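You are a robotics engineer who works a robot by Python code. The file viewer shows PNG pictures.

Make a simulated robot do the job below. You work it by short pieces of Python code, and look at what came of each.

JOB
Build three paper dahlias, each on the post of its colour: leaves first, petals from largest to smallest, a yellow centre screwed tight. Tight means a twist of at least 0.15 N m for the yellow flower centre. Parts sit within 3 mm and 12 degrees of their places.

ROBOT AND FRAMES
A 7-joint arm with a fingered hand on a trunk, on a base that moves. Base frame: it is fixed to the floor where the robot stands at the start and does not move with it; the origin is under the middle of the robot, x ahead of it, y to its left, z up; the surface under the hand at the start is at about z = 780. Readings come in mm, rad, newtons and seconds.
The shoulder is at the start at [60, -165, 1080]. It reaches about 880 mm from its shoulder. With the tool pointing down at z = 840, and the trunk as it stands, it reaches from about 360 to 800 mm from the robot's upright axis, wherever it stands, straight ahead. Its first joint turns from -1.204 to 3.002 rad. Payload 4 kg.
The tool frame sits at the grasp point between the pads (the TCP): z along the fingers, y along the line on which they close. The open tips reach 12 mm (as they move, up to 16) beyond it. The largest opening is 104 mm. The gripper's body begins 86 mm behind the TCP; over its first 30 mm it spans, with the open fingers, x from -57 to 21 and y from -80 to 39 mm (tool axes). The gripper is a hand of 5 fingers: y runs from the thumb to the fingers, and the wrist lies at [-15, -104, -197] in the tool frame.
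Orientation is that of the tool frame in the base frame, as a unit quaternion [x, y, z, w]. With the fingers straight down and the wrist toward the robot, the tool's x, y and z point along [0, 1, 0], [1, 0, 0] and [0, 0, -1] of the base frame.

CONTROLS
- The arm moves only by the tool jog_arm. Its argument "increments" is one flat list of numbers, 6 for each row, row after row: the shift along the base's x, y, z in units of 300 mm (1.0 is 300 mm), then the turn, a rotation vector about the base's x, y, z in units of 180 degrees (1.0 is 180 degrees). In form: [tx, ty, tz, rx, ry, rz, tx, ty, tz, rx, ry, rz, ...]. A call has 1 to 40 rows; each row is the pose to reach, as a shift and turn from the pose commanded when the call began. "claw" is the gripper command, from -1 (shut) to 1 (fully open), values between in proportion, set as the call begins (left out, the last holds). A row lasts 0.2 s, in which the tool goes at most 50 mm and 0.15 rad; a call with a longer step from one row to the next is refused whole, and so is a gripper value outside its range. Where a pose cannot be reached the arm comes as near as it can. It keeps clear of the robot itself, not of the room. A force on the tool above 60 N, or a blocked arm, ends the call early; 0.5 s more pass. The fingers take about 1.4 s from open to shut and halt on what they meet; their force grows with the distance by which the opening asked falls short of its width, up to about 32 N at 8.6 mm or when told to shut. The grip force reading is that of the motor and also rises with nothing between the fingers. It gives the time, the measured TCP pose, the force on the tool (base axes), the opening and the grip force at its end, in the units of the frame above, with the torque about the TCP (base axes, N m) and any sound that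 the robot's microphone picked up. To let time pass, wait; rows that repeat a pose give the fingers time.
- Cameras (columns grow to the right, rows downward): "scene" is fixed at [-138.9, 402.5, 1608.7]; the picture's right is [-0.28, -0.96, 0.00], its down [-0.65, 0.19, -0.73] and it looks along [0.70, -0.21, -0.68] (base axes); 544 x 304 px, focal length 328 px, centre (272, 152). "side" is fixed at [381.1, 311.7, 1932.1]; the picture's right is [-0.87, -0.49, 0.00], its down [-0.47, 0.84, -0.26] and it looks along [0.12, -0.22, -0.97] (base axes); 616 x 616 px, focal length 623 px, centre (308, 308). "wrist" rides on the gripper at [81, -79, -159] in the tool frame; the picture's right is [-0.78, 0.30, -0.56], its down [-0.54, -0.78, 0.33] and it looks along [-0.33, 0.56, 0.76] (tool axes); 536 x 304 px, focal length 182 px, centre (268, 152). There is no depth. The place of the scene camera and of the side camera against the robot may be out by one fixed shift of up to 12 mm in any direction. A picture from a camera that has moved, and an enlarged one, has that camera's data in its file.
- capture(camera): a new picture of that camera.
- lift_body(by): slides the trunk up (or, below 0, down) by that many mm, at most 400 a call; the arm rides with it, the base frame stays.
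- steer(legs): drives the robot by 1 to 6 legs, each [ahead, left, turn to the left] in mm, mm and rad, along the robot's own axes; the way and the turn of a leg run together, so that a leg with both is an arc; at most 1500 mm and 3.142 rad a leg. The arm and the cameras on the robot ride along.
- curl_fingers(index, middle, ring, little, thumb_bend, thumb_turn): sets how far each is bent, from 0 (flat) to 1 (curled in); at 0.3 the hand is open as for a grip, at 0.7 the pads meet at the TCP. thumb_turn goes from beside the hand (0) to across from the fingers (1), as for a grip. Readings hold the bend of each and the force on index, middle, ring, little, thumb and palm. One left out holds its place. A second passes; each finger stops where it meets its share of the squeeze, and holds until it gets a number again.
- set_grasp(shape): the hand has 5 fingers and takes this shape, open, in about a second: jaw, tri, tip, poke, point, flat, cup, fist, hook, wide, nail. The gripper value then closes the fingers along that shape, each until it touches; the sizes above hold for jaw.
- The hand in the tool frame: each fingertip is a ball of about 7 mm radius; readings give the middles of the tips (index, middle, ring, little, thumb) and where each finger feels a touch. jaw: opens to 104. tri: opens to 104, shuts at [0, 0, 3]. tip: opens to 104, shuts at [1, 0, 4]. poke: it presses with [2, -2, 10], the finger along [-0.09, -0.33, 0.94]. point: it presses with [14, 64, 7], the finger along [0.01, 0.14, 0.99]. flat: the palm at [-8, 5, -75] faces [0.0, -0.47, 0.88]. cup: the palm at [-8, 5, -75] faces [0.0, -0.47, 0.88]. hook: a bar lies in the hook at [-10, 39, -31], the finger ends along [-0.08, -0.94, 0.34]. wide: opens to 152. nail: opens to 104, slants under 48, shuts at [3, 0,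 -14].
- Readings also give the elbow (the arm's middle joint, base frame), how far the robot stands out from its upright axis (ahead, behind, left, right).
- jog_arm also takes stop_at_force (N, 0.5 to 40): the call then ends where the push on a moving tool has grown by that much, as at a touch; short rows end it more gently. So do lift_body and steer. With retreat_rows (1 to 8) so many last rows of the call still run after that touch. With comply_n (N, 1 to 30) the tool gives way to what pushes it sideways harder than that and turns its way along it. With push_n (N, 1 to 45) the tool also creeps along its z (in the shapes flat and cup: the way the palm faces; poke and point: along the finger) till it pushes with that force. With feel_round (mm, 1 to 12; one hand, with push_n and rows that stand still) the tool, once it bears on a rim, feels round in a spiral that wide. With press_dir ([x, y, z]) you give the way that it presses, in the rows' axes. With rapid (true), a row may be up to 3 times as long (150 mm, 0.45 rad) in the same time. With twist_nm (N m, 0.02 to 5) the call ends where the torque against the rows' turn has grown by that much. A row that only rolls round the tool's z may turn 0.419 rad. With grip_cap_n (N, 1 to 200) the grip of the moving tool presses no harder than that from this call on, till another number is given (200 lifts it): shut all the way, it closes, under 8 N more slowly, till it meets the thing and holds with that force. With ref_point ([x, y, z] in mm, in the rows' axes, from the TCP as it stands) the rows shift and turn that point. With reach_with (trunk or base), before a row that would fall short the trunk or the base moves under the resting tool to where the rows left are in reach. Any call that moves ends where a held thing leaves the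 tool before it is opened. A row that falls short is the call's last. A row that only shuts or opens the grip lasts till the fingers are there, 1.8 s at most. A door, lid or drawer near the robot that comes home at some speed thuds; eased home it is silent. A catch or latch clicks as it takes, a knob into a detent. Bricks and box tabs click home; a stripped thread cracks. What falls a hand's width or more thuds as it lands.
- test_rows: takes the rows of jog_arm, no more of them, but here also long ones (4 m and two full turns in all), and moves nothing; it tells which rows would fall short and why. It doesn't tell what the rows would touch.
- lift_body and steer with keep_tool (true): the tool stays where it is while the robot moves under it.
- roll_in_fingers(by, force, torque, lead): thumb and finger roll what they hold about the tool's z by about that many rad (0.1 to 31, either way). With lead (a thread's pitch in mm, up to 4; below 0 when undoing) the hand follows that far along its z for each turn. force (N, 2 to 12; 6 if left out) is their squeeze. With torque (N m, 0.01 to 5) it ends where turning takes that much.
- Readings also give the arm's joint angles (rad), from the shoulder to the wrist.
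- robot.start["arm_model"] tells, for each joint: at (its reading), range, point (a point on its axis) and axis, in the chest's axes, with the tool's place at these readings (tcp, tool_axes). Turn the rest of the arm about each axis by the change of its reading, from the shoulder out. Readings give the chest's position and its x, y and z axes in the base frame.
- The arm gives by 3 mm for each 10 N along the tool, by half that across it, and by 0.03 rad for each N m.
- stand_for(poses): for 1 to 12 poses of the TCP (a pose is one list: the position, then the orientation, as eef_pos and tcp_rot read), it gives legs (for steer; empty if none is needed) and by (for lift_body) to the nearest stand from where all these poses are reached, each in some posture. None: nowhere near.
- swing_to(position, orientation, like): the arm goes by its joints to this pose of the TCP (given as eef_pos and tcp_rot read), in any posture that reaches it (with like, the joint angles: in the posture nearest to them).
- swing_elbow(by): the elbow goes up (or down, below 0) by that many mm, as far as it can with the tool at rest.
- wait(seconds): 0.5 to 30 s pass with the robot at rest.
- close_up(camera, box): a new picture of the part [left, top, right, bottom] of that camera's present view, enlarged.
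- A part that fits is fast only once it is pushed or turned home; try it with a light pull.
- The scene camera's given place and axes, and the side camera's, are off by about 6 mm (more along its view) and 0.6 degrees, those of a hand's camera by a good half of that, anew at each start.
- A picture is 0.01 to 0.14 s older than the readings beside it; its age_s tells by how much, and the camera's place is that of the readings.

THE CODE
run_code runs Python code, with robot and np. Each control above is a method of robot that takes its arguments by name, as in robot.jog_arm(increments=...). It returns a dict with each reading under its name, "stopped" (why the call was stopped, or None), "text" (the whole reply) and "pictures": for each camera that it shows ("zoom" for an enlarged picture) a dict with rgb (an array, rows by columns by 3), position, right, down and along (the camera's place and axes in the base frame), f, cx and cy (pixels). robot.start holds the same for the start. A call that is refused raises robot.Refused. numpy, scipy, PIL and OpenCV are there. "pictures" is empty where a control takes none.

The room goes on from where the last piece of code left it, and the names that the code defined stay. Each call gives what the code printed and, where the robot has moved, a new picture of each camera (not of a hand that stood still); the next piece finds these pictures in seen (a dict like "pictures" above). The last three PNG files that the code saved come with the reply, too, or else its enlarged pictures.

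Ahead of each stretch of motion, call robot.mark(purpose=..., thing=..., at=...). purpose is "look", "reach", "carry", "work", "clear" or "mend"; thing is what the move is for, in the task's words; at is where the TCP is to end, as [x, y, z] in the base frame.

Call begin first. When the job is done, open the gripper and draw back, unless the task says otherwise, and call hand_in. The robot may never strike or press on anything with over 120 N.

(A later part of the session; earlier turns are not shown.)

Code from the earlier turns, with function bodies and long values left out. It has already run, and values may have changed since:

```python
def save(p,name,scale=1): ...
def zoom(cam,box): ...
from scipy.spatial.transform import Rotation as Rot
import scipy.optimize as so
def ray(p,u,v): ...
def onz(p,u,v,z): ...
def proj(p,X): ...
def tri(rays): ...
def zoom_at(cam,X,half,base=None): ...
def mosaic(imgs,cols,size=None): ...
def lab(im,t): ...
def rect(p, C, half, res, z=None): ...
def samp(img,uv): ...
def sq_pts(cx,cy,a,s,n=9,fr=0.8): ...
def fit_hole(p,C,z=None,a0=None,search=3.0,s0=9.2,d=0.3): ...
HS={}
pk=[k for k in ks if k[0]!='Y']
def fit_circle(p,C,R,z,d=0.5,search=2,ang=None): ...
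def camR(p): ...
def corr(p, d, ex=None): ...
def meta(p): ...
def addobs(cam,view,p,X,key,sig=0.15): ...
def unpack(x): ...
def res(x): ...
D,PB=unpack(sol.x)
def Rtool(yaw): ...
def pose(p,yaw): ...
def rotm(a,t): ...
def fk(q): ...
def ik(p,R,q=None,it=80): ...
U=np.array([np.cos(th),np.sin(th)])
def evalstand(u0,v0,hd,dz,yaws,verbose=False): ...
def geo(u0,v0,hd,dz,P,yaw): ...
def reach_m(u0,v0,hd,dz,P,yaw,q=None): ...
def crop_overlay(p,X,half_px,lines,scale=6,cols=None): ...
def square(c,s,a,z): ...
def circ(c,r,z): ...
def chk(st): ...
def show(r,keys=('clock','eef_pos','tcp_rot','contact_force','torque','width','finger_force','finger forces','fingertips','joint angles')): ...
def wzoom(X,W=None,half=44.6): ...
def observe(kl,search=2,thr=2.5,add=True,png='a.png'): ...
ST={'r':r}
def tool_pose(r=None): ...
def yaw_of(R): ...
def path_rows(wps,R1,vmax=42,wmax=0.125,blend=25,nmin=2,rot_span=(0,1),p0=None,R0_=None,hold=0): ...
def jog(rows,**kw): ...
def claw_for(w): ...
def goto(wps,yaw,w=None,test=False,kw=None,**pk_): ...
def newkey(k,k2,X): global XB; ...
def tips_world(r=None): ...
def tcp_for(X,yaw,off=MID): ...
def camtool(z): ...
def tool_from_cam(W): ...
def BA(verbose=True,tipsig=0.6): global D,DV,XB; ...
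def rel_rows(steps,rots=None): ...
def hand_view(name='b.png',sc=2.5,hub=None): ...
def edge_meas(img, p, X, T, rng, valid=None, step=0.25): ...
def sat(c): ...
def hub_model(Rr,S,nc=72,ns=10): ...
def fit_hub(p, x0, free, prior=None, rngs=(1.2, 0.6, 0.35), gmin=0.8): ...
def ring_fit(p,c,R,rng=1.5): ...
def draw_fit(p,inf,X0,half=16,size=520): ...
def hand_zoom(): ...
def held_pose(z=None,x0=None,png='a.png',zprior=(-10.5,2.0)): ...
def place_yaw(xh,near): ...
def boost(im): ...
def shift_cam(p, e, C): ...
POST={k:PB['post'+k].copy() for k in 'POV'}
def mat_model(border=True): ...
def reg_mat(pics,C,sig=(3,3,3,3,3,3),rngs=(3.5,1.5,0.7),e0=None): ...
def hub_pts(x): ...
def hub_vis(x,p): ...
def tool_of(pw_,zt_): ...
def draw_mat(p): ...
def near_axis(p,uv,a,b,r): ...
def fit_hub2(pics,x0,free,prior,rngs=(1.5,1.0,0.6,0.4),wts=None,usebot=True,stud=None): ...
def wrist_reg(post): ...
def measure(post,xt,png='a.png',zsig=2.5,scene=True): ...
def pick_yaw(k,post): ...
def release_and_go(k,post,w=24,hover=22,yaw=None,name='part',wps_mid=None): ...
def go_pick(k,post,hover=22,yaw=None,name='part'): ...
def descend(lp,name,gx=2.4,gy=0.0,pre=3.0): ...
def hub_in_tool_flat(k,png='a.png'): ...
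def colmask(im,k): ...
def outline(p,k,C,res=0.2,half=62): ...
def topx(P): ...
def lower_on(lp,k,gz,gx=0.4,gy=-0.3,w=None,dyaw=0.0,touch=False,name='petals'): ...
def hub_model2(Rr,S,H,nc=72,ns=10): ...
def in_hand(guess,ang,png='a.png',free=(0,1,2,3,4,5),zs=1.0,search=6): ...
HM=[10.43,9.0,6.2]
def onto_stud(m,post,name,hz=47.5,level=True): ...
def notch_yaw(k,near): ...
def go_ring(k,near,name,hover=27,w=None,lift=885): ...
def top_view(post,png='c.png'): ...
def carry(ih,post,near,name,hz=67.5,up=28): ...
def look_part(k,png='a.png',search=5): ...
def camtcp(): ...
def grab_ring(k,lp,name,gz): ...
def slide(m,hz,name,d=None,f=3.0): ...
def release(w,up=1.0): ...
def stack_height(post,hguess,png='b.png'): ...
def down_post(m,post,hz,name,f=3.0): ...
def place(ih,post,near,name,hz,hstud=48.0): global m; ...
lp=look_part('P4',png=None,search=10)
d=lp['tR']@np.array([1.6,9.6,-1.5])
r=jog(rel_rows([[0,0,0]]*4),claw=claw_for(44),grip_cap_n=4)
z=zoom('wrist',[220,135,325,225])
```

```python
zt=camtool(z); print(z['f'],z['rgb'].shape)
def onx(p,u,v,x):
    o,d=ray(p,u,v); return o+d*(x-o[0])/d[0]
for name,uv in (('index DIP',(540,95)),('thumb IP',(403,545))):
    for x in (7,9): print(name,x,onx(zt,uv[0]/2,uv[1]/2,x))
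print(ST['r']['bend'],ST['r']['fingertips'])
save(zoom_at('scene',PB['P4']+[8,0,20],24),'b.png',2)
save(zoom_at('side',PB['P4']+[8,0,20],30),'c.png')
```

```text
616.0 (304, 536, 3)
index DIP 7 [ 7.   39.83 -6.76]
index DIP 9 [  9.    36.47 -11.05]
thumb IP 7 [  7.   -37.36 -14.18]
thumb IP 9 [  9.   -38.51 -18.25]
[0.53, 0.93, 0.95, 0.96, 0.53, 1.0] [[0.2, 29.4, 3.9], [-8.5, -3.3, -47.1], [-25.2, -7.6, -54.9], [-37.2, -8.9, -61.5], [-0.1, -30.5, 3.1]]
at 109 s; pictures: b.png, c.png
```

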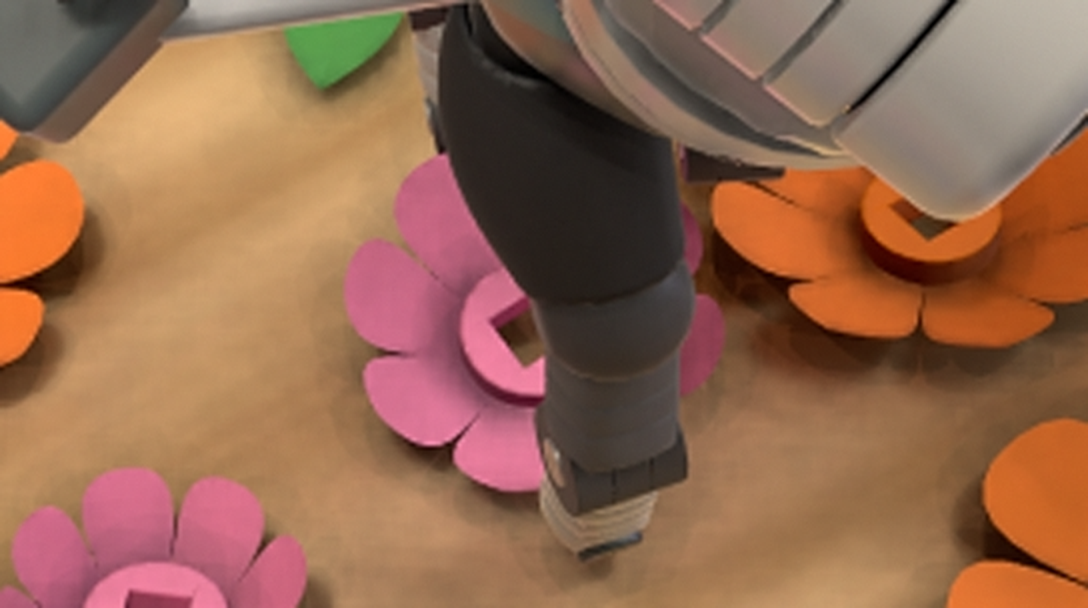

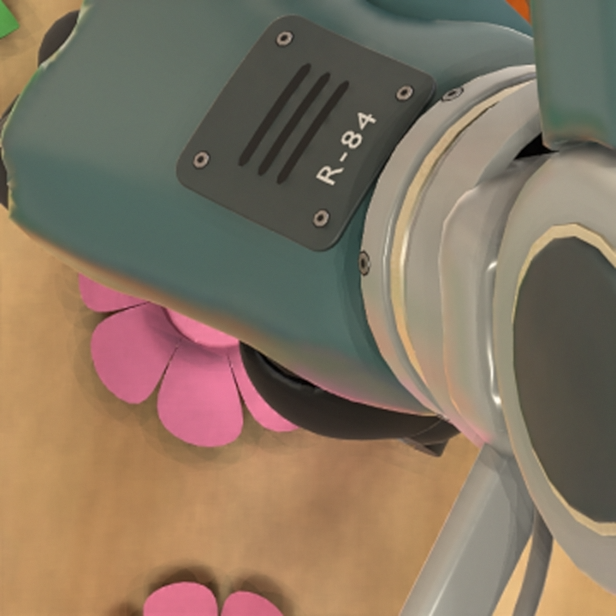

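```python
robot.mark(purpose='mend',thing='fourth pink petals',at=[553,162,801])
r=jog(rel_rows([[1,0,0],[3,0,0],[4,0,0],[4,0,0]]),claw=claw_for(74)); show(r,('width','finger forces','touch','fingertips'))
PB['P4'][:2]+=[14,-1.5]
lp=look_part('P4',png='a.png',search=9)
ih=in_hand([0,2,8.7],np.radians(18.5),search=9,zs=2,png=None)
```

```text
stopped: None
  width 71.4
  finger forces [0.1, 0.0, 0.0, 0.0, 0.0, 0.0]
  fingertips [[0.7, 44.3, 4.0], [-8.5, -3.3, -47.1], [-25.2, -7.6, -54.9], [-37.2, -8.9, -61.5], [0.2, -44.6, 2.6]]
P4 seen-off [5.99 0.17] dz by size 1.63 ang 18.4 21.0 score 7.5 151 158 in tool [-1.59  6.61 11.06] tool [553.86 165.24 801.44] eef [551.5, 164.1, 802.2]
in hand [-0.6   5.56  8.93] tilt [-0.02  0.49] hole-yaw 22.1 [10.43  9.    6.2 ] score 7.4 153 158
at 110 s; pictures: scene, wrist, side, a.png
```

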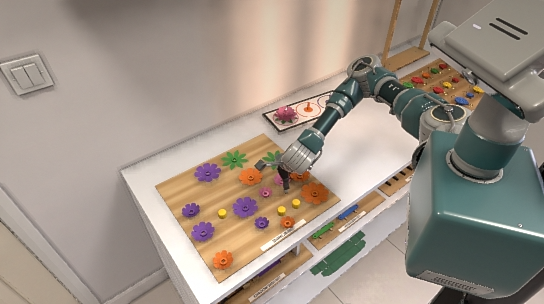

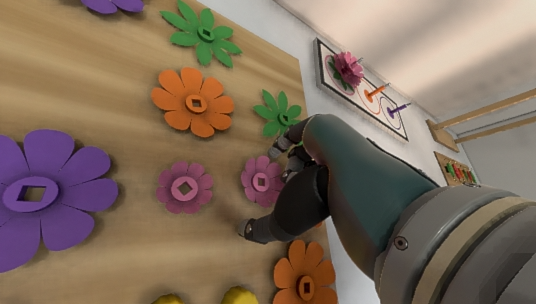

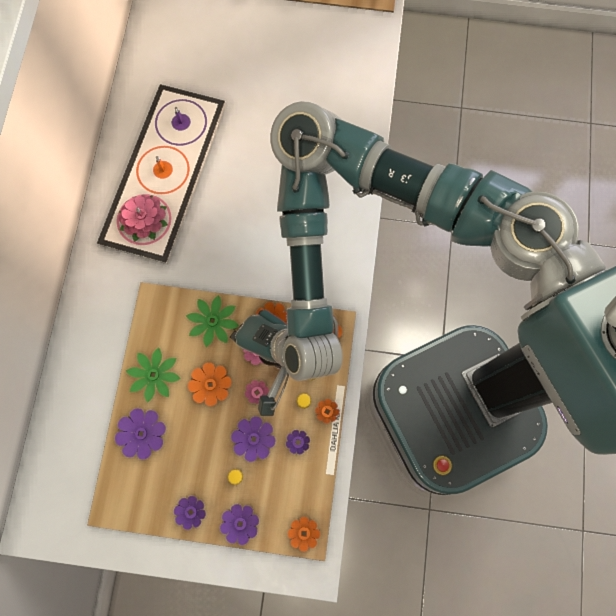

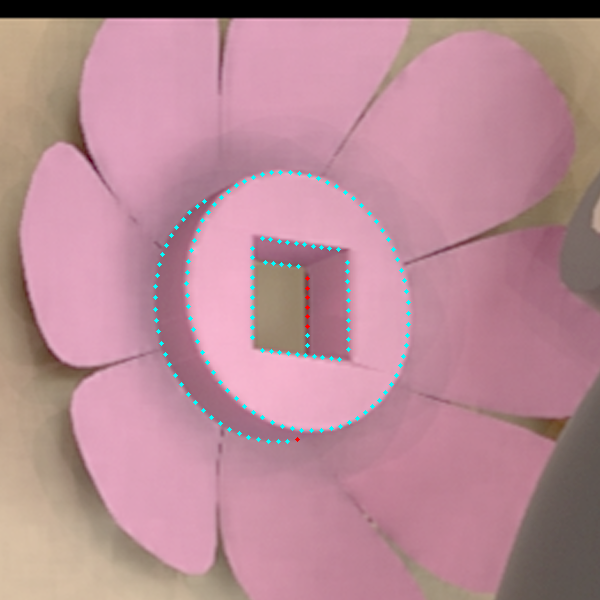

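```python
d=lp['tR']@np.array([-1.2,6.0,0.0]); dy=18.4-yaw_of(Rot.from_matrix(lp['tR']))
robot.mark(purpose='mend',thing='fourth pink petals',at=[float(v) for v in lp['tp']+d])
fr=(.12,.38,.68,.92,1)
r=jog(rel_rows([d*min(1,1.6*f) for f in fr],[[0,0,np.radians(dy)*f] for f in fr]),claw=claw_for(68))
ih=in_hand([0,0,9.7],np.radians(18.5),zs=2,png=None); print(camtcp(),r['fingertips'])
```

```text
in hand [ 1.77 -0.24  8.37] tilt [-0.2   0.92] hole-yaw -0.3 [10.43  9.    6.2 ] score 6.9 154 157
[558.56 162.73 801.84] [[-0.1, 41.0, 4.8], [-8.5, -3.9, -47.1], [-25.2, -6.7, -55.3], [-36.3, -7.0, -61.4], [0.1, -41.9, 3.3]]
at 111 s; pictures: scene, wrist, side, 353_zoom.png
```

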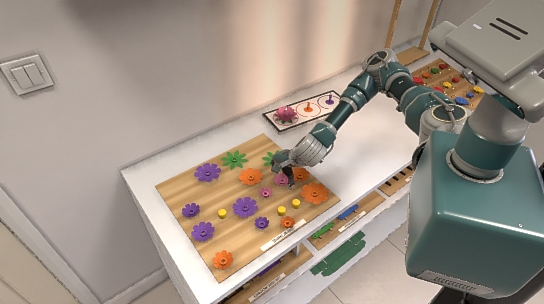

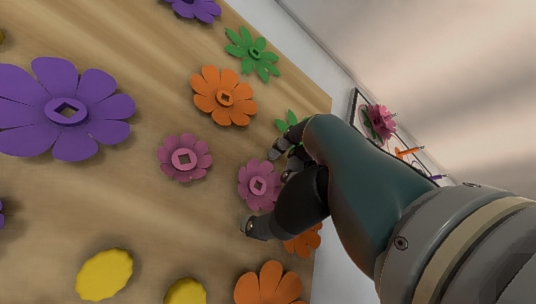

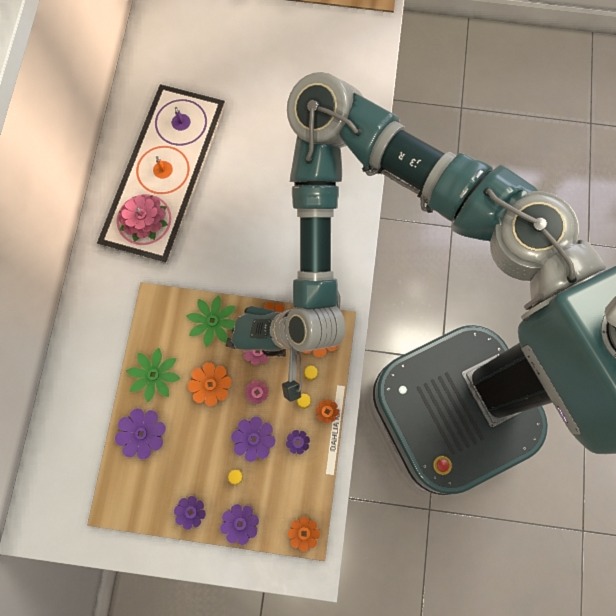

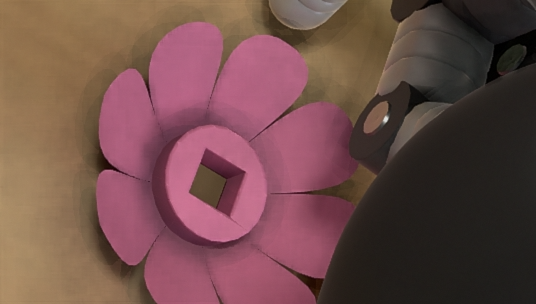

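```python
ONBOARD=set(pk)-{'G3','P1','P2','P3','P4'}
def board_reg(skip=(),verbose=True):
    W=robot.capture(camera='wrist')['pictures']['wrist']; Wc=corr(W,D['wrist']); obs=[]
    for k in sorted(ONBOARD-set(skip)):
        u,v=proj(Wc,PB[k]); w=(PB[k]-Wc['position'])@Wc['along']
        if w<50 or not(20<u<516 and 15<v<289): continue
        if u>270 and v>110 and not (u<330 and v>250): continue
        z=wzoom(PB[k],W); pc=corr(z,D['wrist'])
        q,s=fit_hole(pc,PB[k],a0=HS[k][2],search=4,s0=9.3)
        if s<2.2: continue
        x,infs,_=fit_hub2([pc],[q[0],q[1],PB[k][2],0,0,q[2],*HM],[0,1,5],{},rngs=(0.8,0.5))
        if infs[0]['n']<70: continue
        obs.append((k,x[:3]))
    tp,tR=tool_of(Wc,camtool(W)); C=tp
    def res(e):
        q=shift_cam(Wc,e,C); r=[]
        for k,X in obs:
            w=(X-Wc['position'])@Wc['along']; r+=list((proj(q,PB[k])-proj(Wc,X))*w/Wc['f']/0.15)
        return np.r_[r,e/np.array([1.5,1.5,1.2,1.5,1.5,2])]
    sol=so.least_squares(res,np.zeros(6),loss='soft_l1'); e=sol.x; sd=np.sqrt(np.diag(np.linalg.inv(sol.jac.T@sol.jac)))
    if verbose: print('board reg',[k for k,_ in obs],e,'sd z',round(sd[2],2),'res',np.abs(sol.fun[:-6]).max(initial=0).round(1))
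    return e,C,sd
def look_part(k,png='a.png',search=5,reg=True):
    zh=wzoom(PB[k]); pc=corr(zh,D['wrist'])
    if reg:
        e,C,sd=board_reg(skip=[k]); pc=shift_cam(pc,e,C)
    q,s=fit_hole(pc,PB[k],a0=HS[k][2],search=search,s0=9.3)
    x,infs,_=fit_hub2([pc],[q[0],q[1],PB[k][2],0,0,q[2],*HM],[0,1,5],{},rngs=(0.8,0.5))
    good=s>2.5 and infs[0]['n']>50
    x2,_,_=fit_hub2([pc],x,[0,1,2,5],{2:(PB[k][2],3)},rngs=(0.5,))
    tp,tR=tool_of(pc,camtool(zh)); xt=(x[:3]-tp)@tR
    print(k,'seen-off',x[:2]-PB[k][:2],'dz by size',round(x2[2]-x[2],2),'ang',round(np.degrees(x[5]),1),round(np.degrees(HS[k][2]),1),'score',round(s,1),infs[0]['n'],infs[0]['tot'],'in tool',xt,'tool',tp,'eef',ST['r']['eef_pos'])
    im=boost(draw_fit(pc,infs[0],x[:3],size=600,half=24))
    if png: save(im,png)
    return dict(x=x,xt=xt,tp=tp,tR=tR,good=good,im=im)
PB['P4'][:2]+=[5,0]
lp=look_part('P4',search=6)
```

```text
board reg ['G2', 'O2', 'P5', 'V2'] [ 1.82 -0.32 -1.79 -0.2  -0.69  1.27] sd z 0.28 res 0.3
P4 seen-off [0.96 0.58] dz by size 0.75 ang 18.3 21.0 score 7.0 154 157 in tool [1.17 0.4  9.68] tool [560.38 162.42 800.05] eef [559.2, 161.5, 801.8]
at 111 s; pictures: a.png
```

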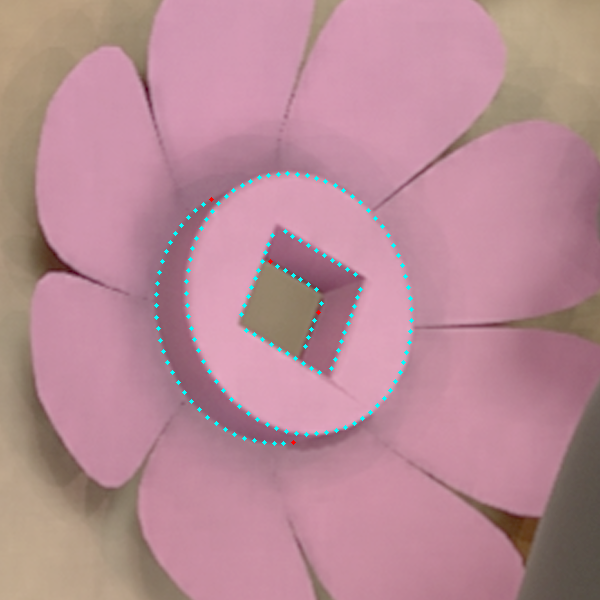

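```python
d=lp['tR']@np.array([0.9,0.3,-0.4])
r=jog(rel_rows([d]*5),claw=claw_for(49),grip_cap_n=3); show(r,('width','finger_force','contact_force','finger forces','touch','fingertips'))
ih=in_hand([0,0,9.5],np.radians(18.5),zs=2)
z=zoom('wrist',[220,135,325,235]); save(boost(z['rgb']),'b.png',2.5)
```

```text
stopped: None
  width 50.6
  finger_force 3.3
  contact_force [0.0, 0.1, 0.2]
  finger forces [2.4, 0.1, 0.0, 0.0, 2.4, 0.0]
  touch [[1.6, 27.8, 1.4], None, None, None, [0.5, -28.7, 1.8]]
  fingertips [[-0.5, 30.7, 4.3], [-9.0, -3.7, -53.5], [-24.3, -6.1, -60.6], [-37.0, -7.0, -65.7], [0.1, -34.9, 3.2]]
in hand [ 0.77 -0.    8.6 ] tilt [-0.93 -0.18] hole-yaw -0.8 [10.43  9.    6.2 ] score 7.4 155 157
at 113 s; pictures: scene, wrist, side, a.png, b.png
```

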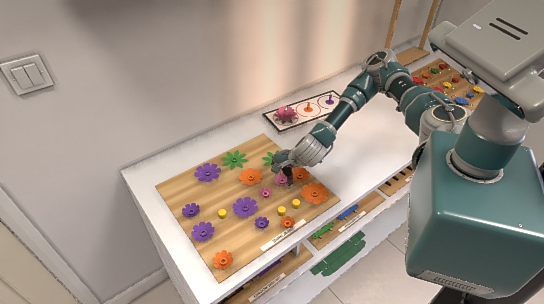

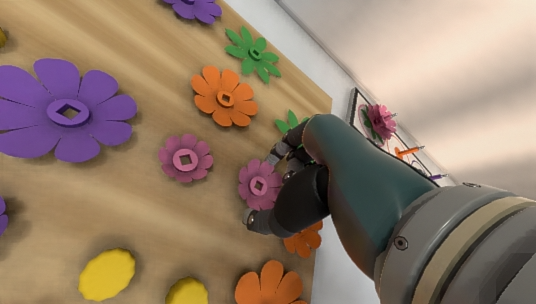

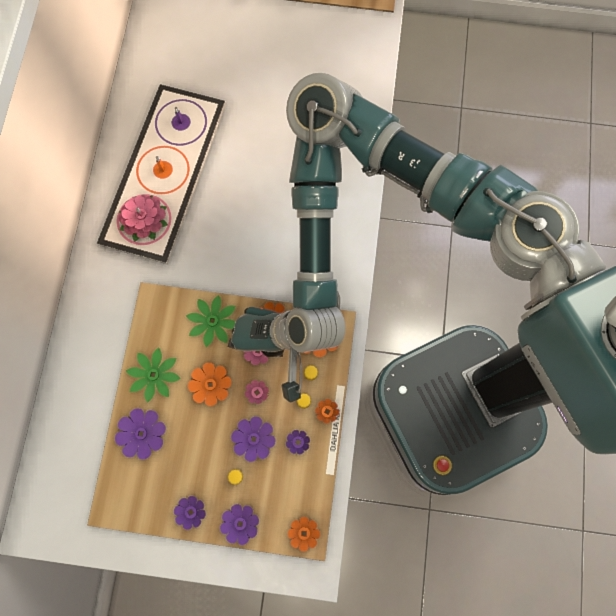

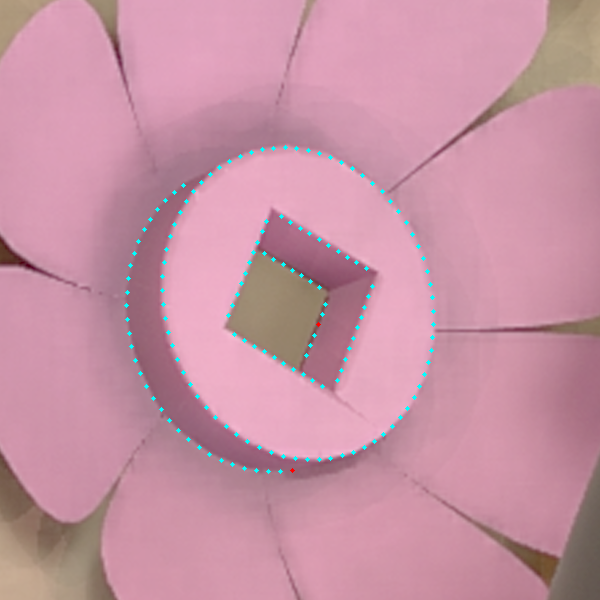

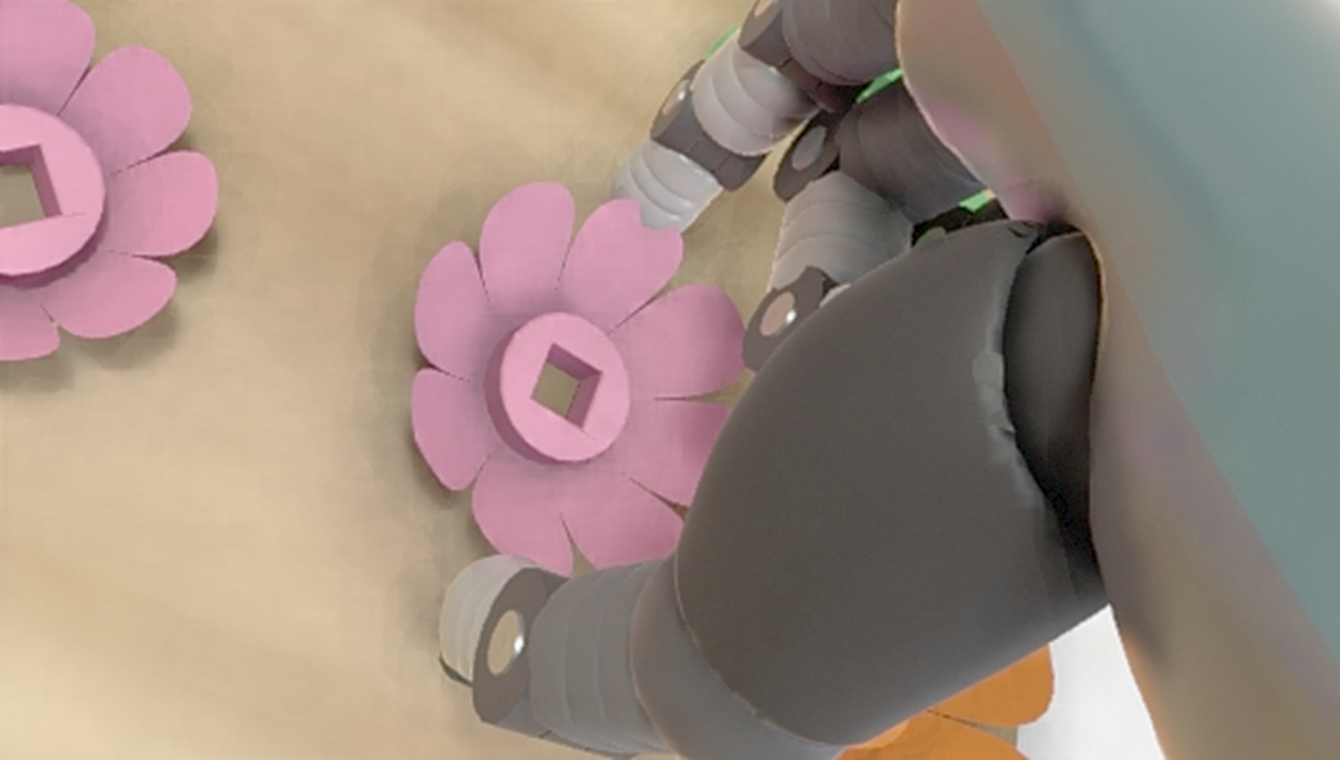

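```python
ih['xt'][2]+=0.8
ok=place(ih,'P',13,'fourth pink petals onto the pink post',37.5,hstud=48.5)
```

```text
over post [888.6, 44.9, 872.4] stopped in row 15: the held thing left the tool; the commanded pose is now the measured one 48.0 [0.1, 0.0, 0.0, 0.1, 0.0, 0.0] yaw 14.1 [1.449, 1.388, -1.754, 1.304, -2.04, 0.791, -2.236]
at 117 s; pictures: scene, wrist, side
```

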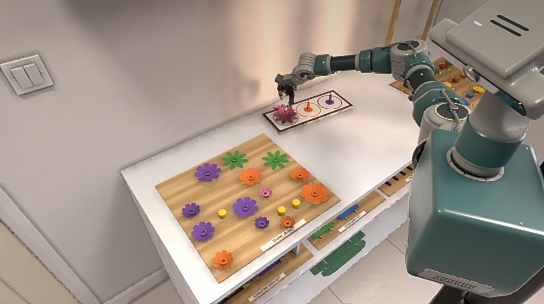

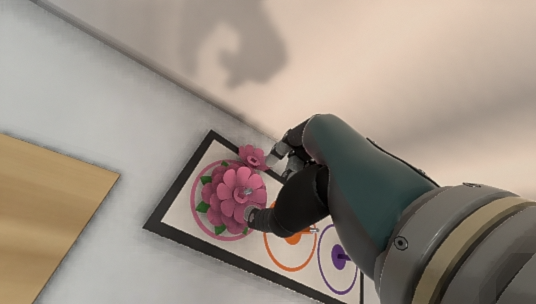

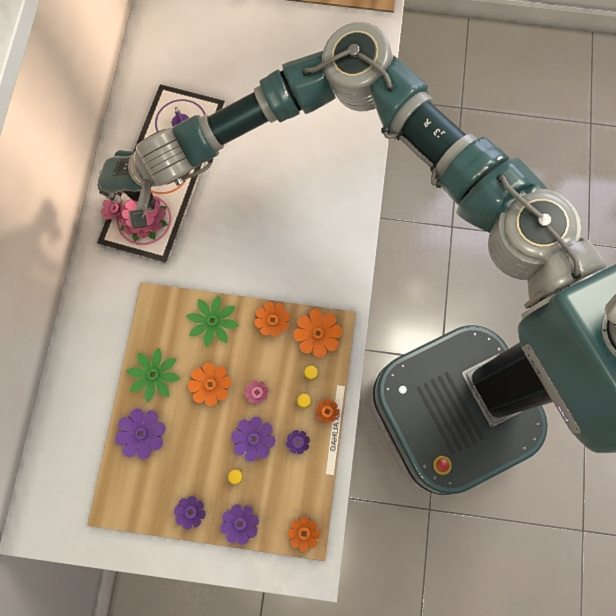

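```python
print(ST['r']['text'])
z=zoom('wrist',[215,125,305,195]); save(boost(z['rgb']),'a.png',2.5)
zs4=zoom('side',[85,180,155,250]); save(zs4,'b.png')
zc4=zoom_at('scene',POST['P']+[50,10,10],30); save(zc4,'c.png',2)
```

```text
clock: 116.8
eef_pos: [888.6, 44.9, 872.4]
tcp_rot: [0.614, 0.789, 0.001, 0.003]
contact_force: [-0.4, 0.0, -0.7]
torque: [0.0, -0.02, 0.01]
width: 48.0
finger_force: 0.0
shape: tip
bend: [0.5, 0.93, 0.95, 0.96, 0.52, 1.0]
finger forces: [0.1, 0.0, 0.0, 0.1, 0.0, 0.0]
fingertips: [[0.2, 31.2, 4.7], [-9.7, -4.0, -46.6], [-24.5, -7.0, -56.0], [-36.0, -9.8, -62.2], [-0.1, -31.9, 3.9]]
joint angles: [1.449, 1.388, -1.754, 1.304, -2.04, 0.791, -2.236]
elbow: [573.3, -213.2, 1163.8]
joints allow a turn about the tool's z of: [1.571, -0.349]
trunk travel left (down, up): [-672.0, 238.0]
robot x, y, heading: [82.3, -44.2, 0.965]
stands out: [581.0, 240.0, 240.0, 668.0]
chest position: [89.4, -46.3, 1177.6]
chest axes: [[0.5724, 0.82, -0.0017], [-0.82, 0.5724, 0.0044], [0.0046, -0.0011, 1.0]]
stopped in row 15: the held thing left the tool; the commanded pose is now the measured one
at 117 s; pictures: a.png, b.png, c.png
```

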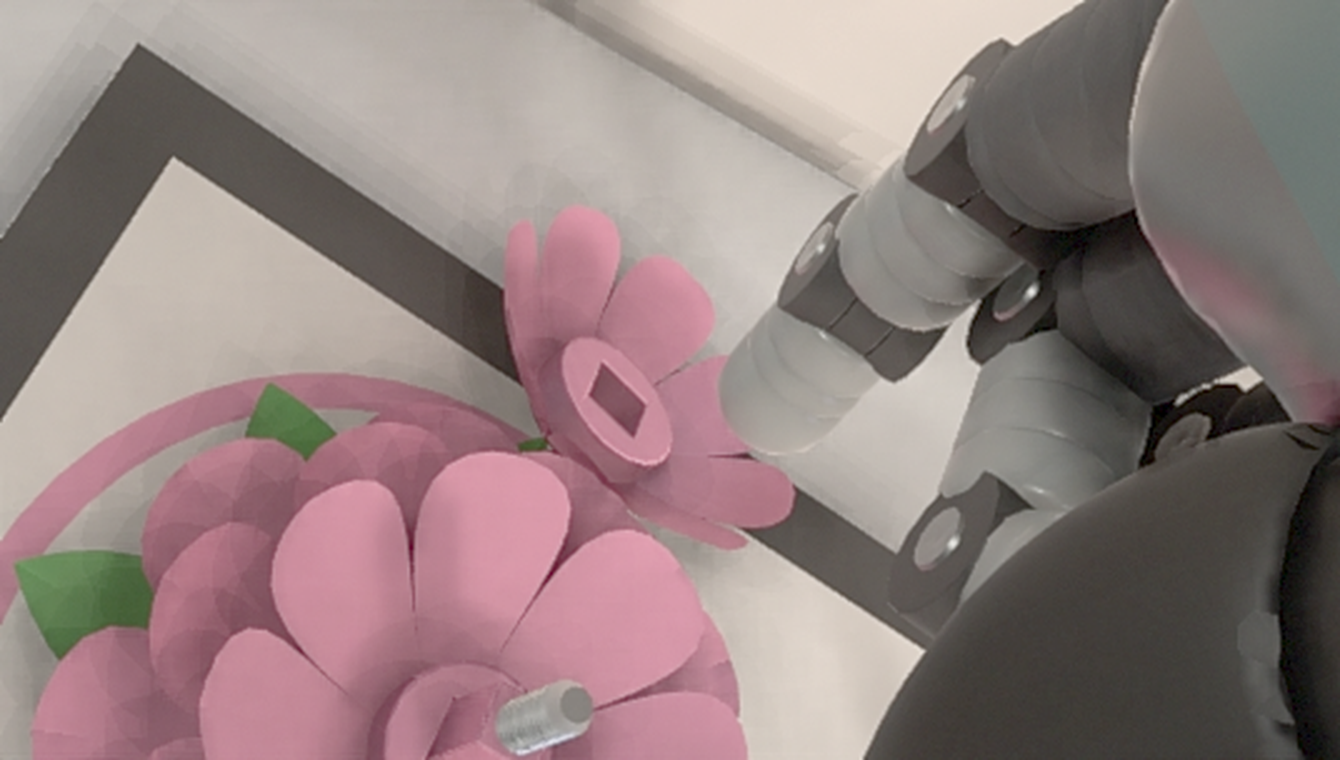

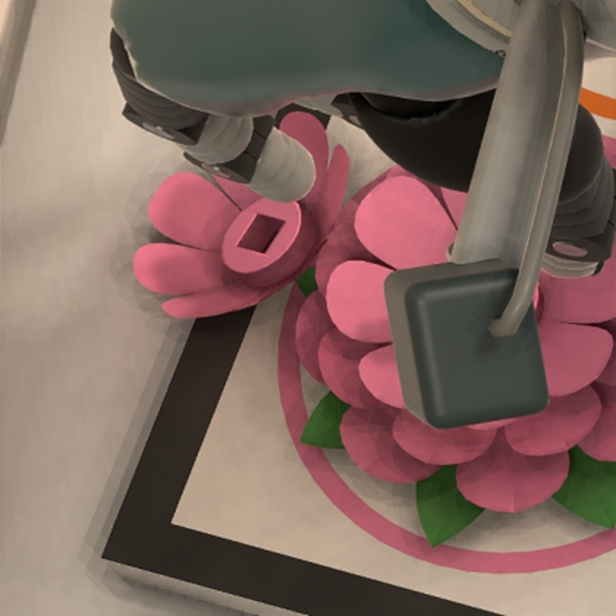

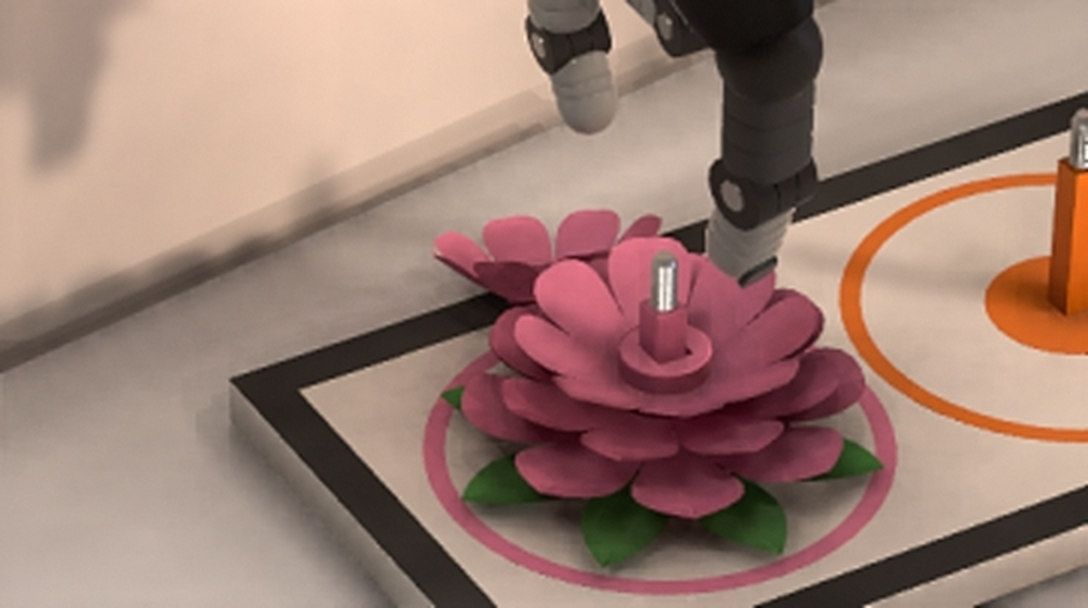

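```python
pw,tp,tR,ew,i1=wrist_reg('P'); C=POST['P']+[0,0,50]
pwz=shift_cam(corr(z,D['wrist']),ew,C)
psz=corr(zs4,D['side']); e,inf=reg_mat([psz],POST['P'],sig=(2,2,.3,.01,.01,.01)); psz=shift_cam(psz,e,POST['P']); print(e,inf['n'])
X,rs=tri([ray(pwz,617/2.5,400/2.5),ray(psz,262,233)]); print(X-POST['P'],rs)
best=None
for a0 in np.radians(np.arange(0,90,15)):
    x,infs,_=fit_hub2([pwz,psz],[*X,-0.1,0.4,a0,*HM],[0,1,2,3,4,5],{},rngs=(2,1.2,0.8,0.5),usebot=False)
    n=infs[0]['n']+infs[1]['n']
    if best is None or n>best[0]: best=(n,x,infs)
n,xf,infs=best; print(xf[:3],xf[:3]-POST['P'],np.degrees(xf[3:6]),n)
save(mosaic([boost(draw_fit(p,i,xf[:3],size=600,half=35)) for p,i in zip([pwz,psz],infs)],2),'a.png')
Rr=Rot.from_rotvec([xf[3],xf[4],0]).as_matrix()@rotm([0,0,1],xf[5])
for j in range(8):
    t=xf[:3]+Rr@[28.2*np.cos(j*np.pi/4),28.2*np.sin(j*np.pi/4),7.2]; v=t-xf[:3]
    print('tip',round(np.degrees(np.arctan2(v[1],v[0]))),t-POST['P'],'r from post',np.linalg.norm((t-POST['P'])[:2]).round(1))
# wall foot from wrist and side views
for p_,uvs in ((pwz,[(560/2.5,20/2.5),(850/2.5,185/2.5)]),(psz,[(0,120),(14,10)])):
    for uv in uvs:
        Xw=onz(p_,*uv,779.5); print(Xw,'u',Xw[:2]@U)
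print('ring u',xf[:2]@U)
```

```text
[-0.49 -0.32 -0.45  0.    0.   -0.  ] 99
[60.28  7.7  10.55] [np.float64(0.25036516225305533), np.float64(0.25036516225311545)]
[949.05  53.22 801.35] [60.4   7.64 10.28] [ 1.22 24.72  4.15] 219
tip 4 [88.97  9.66  5.1 ] r from post 89.5
tip 47 [80.26 28.9   9.55] r from post 85.3
tip 87 [61.69 35.6  18.25] r from post 71.2
tip 132 [44.12 25.83 26.12] r from post 51.1
tip -174 [37.86  5.32 28.54] r from post 38.2
tip -123 [ 46.56 -13.92  24.09] r from post 48.6
tip -80 [ 65.14 -20.62  15.39] r from post 68.3
tip -40 [ 82.71 -10.85   7.52] r from post 83.4
[1008.9    95.67  779.5 ] u 972.7761769924576
[1031.3    40.06  779.5 ] u 973.0301429563265
[1027.98   53.86  779.5 ] u 975.0427497145887
[1040.78   29.45  779.5 ] u 977.9079183019053
ring u 901.4758934340924
at 117 s; pictures: a.png
```

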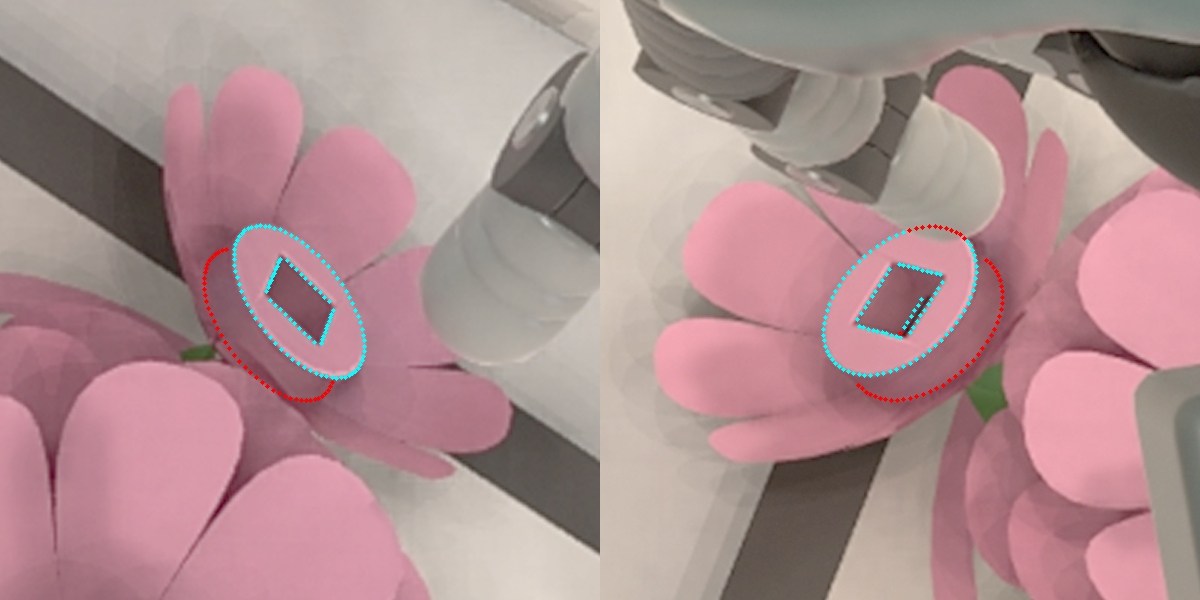

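```python
robot.mark(purpose='mend',thing='fourth pink petals',at=[949,53,812])
r=robot.set_grasp(shape='poke'); ST['r']=r; print(r['text'])
z=zoom('wrist',[200,110,360,250]); save(boost(z['rgb']),'a.png',2.5)
save(zoom_at('scene',POST['P']+[20,0,90],45),'c.png',2)
```

```text
clock: 118.9
eef_pos: [888.6, 44.8, 872.3]
tcp_rot: [0.614, 0.789, 0.003, 0.003]
contact_force: [-0.2, -0.7, -0.3]
torque: [0.02, 0.03, 0.04]
width: 0.2
finger_force: 0.0
shape: poke
bend: [0.67, 0.9, 0.93, 0.93, 1.0, 0.92]
finger forces: [0.1, 0.2, 0.1, 0.0, 0.0, 0.1]
fingertips: [[0.8, 4.2, 3.6], [-10.1, -3.8, -42.4], [-25.8, -6.5, -50.8], [-39.1, -9.0, -56.9], [11.9, 0.3, -37.8]]
joint angles: [1.449, 1.389, -1.754, 1.304, -2.042, 0.791, -2.234]
elbow: [573.3, -213.2, 1163.8]
trunk travel left (down, up): [-672.0, 238.0]
robot x, y, heading: [82.3, -44.2, 0.965]
stands out: [577.0, 240.0, 240.0, 669.0]
chest position: [89.5, -46.3, 1177.6]
chest axes: [[0.5724, 0.82, -0.0018], [-0.82, 0.5724, 0.0044], [0.0046, -0.0011, 1.0]]
at 119 s; pictures: scene, wrist, side, a.png, c.png
```

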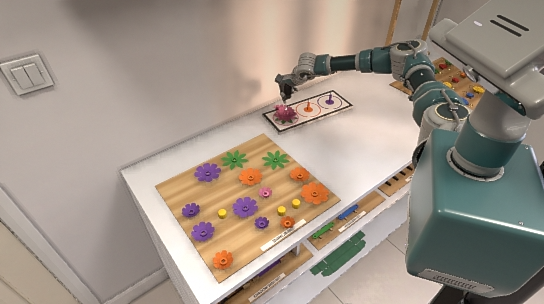

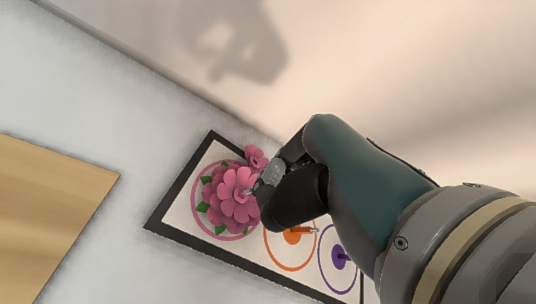

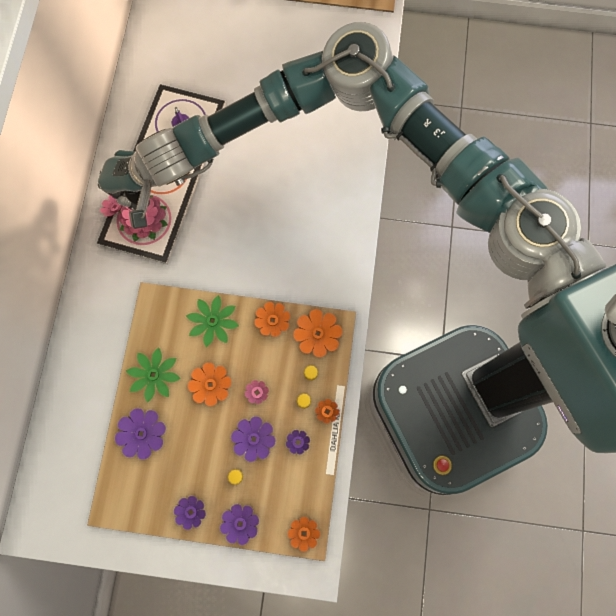

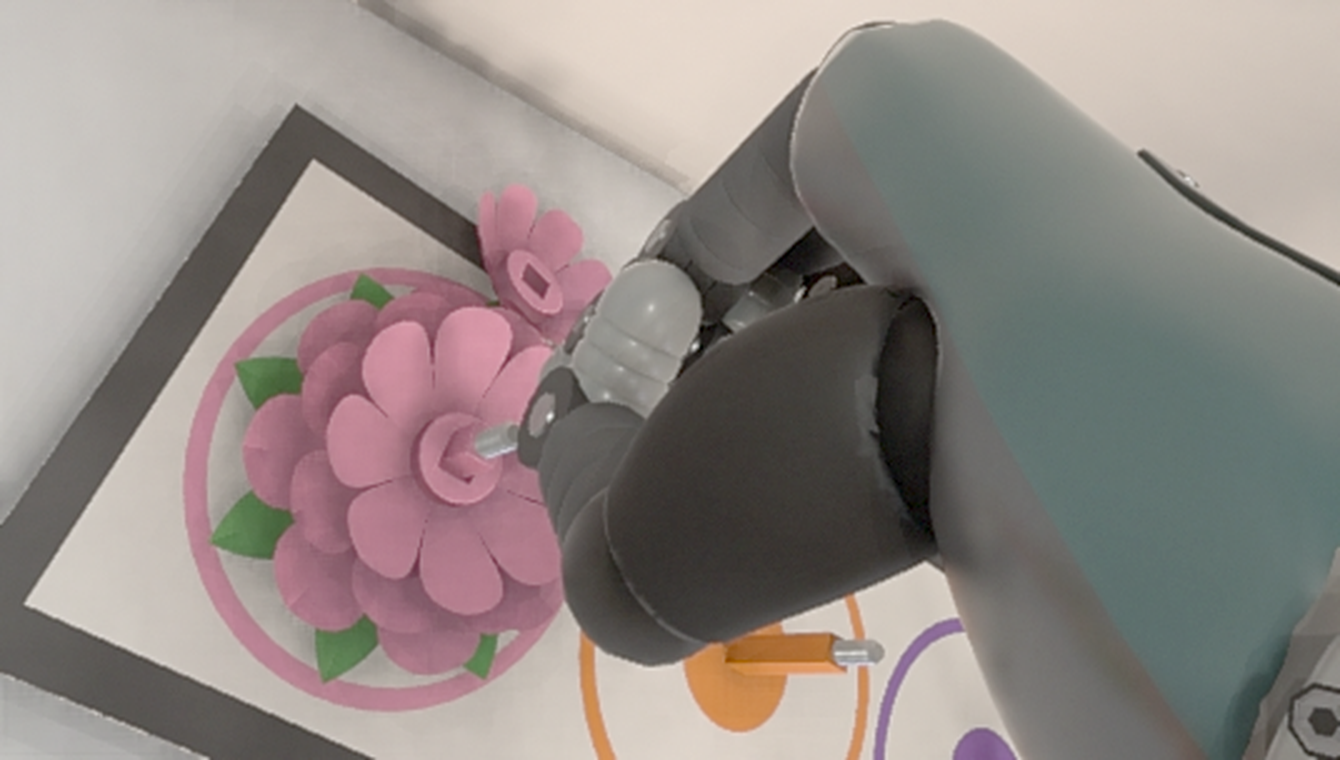

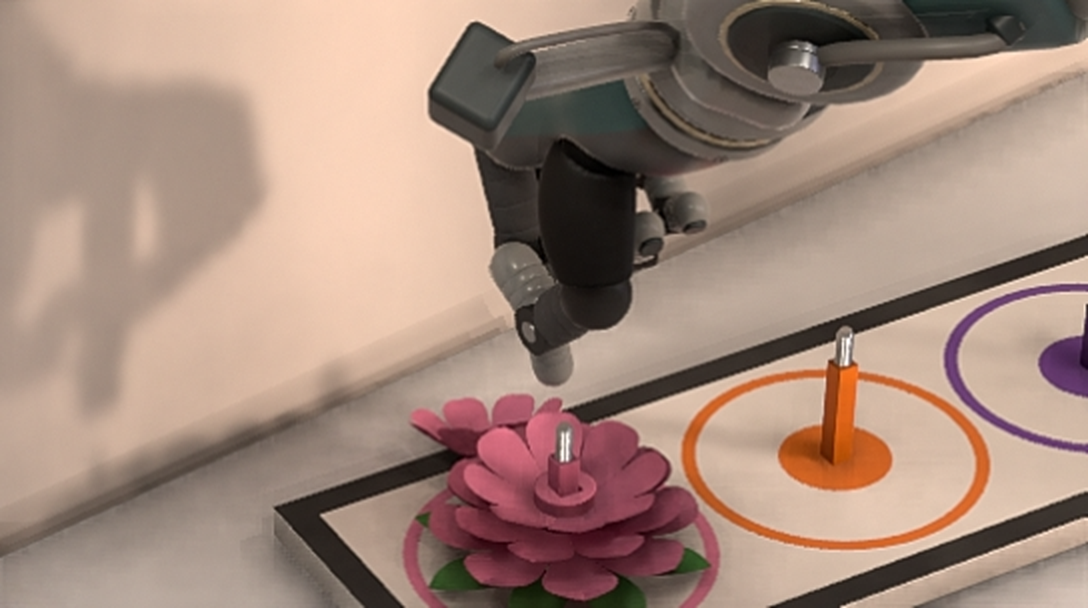

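```python
zc5=zoom_at('scene',POST['P']+[20,0,90],45)
pw,tp,tR,ew,i1=wrist_reg('P'); pwz=shift_cam(corr(z,D['wrist']),ew,C)
psz=corr(zc5,D['scene']); e,inf=reg_mat([psz],POST['P'],sig=(2,2,2,.01,.01,.01)); psz=shift_cam(psz,e,POST['P'])
for name,a,b in (('IP disc',(543,410),(530,330)),('MCP',(635,592),(597,298)),('thumb tip',(648,315),(514,265))):
    X,rs=tri([ray(pwz,a[0]/2.5,a[1]/2.5),ray(psz,b[0]/2,b[1]/2)]); print(name,(X-tp)@tR,np.round(rs,1))
print(proj(psz,tp+tR@[0.8,4.2,3.6])*2,'px per mm',2*psz['f']/((tp-psz['position'])@psz['along']))
axis=Rr[:,2]; ball=xf[:3]+axis*5.6
for yaw in (14,0,-10):
    t=tcp_for(ball,yaw,[0.8,4.2,3.6]); print(yaw,t,goto([t+[0,0,55],t],yaw,test=True)[:160])
```

```text
IP disc [ 23.15 -18.79 -30.95] [2.2 2.2]
MCP [ 15.9  -45.23 -56.61] [2.4 2.4]
thumb tip [ 20.05  -4.46 -46.29] [2.6 2.6]
[555.48 362.45] px per mm 3.053582210100221
14 [947.51  51.31 810.03] every row is in reach
fingertips at the last pose, as now bent (base frame): [[950.0, 53.0, 805.0], [944.0, 41.0, 852.0], [944.0, 25.0, 862.0], [947.0, 11.0, 86
0 [947.2   52.31 810.03] every row is in reach
fingertips at the last pose, as now bent (base frame): [[950.0, 53.0, 805.0], [942.0, 43.0, 852.0], [938.0, 27.0, 862.0], [937.0, 13.0, 86
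-10 [947.12  53.05 810.03] every row is in reach
fingertips at the last pose, as now bent (base frame): [[950.0, 53.0, 805.0], [940.0, 45.0, 852.0], [933.0, 30.0, 862.0], [930.0, 16.0, 86
at 119 s; pictures: scene, wrist, side, 381_zoom.png, 382_zoom.png, 383_zoom.png
```

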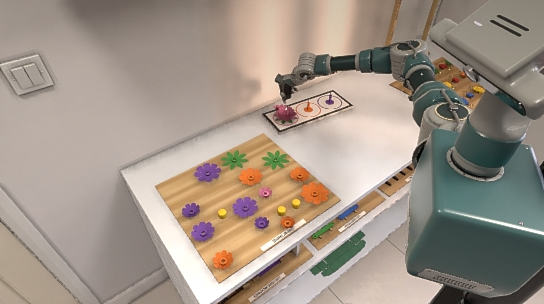

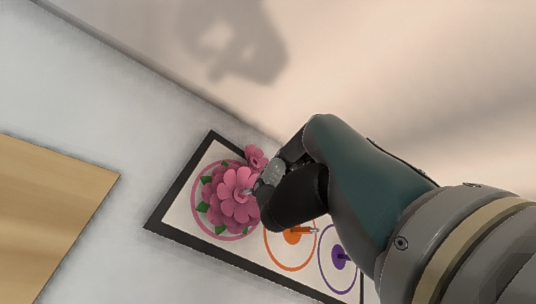

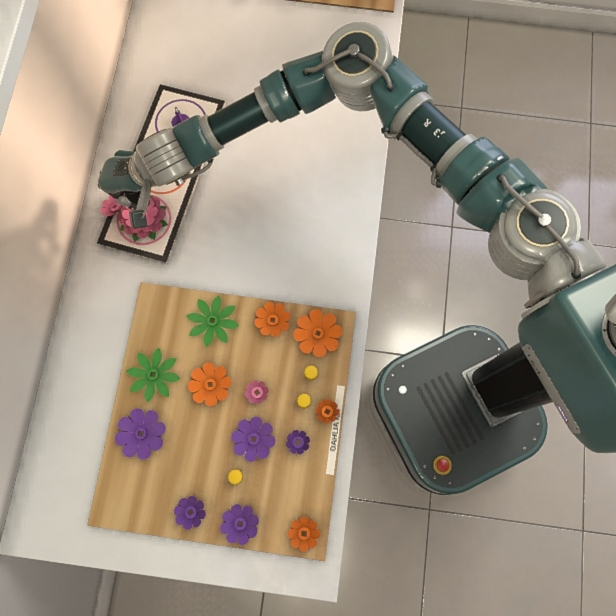

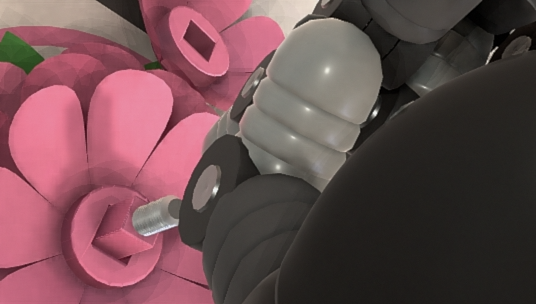

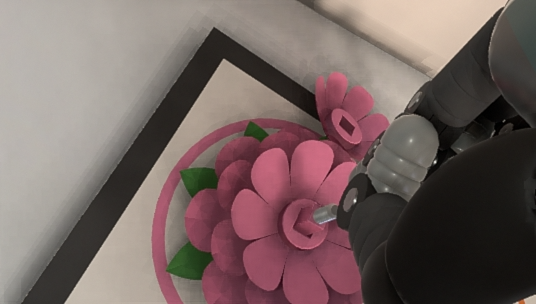

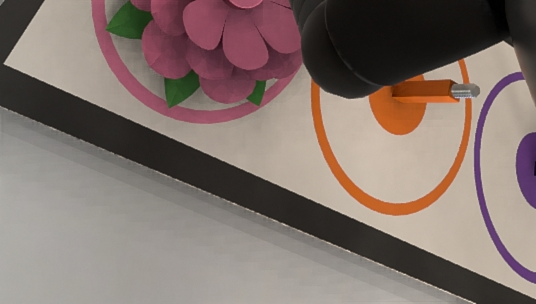

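```python
t=tcp_for(ball+[0,0,14],14,[0.8,4.2,3.6])
robot.mark(purpose='mend',thing='fourth pink petals',at=[float(v) for v in t])
r=goto([np.r_[t[:2],868],t],14,p0=tp,blend=22,vmax=22); show(r,('eef_pos','contact_force','finger forces'))
pw,tp,tR,ew,i1=wrist_reg('P'); print(ew,i1['n'],tp,'ball off',tp+tR@[0.8,4.2,3.6]-ball)
save(zoom('side',[85,180,155,250]),'b.png')
save(zoom_at('scene',POST['P']+[40,0,30],30),'c.png',2)
```

```text
stopped: None
  eef_pos [943.9, 50.6, 826.5]
  contact_force [-0.3, 0.0, 0.0]
  finger forces [0.0, 0.0, 0.1, 0.0, 0.0, 0.0]
[ 0.82  0.68  0.29 -1.16  1.1   3.01] 281 [946.94  51.7  825.7 ] ball off [-0.59  0.41 15.65]
at 122 s; pictures: scene, wrist, side, b.png, c.png
```

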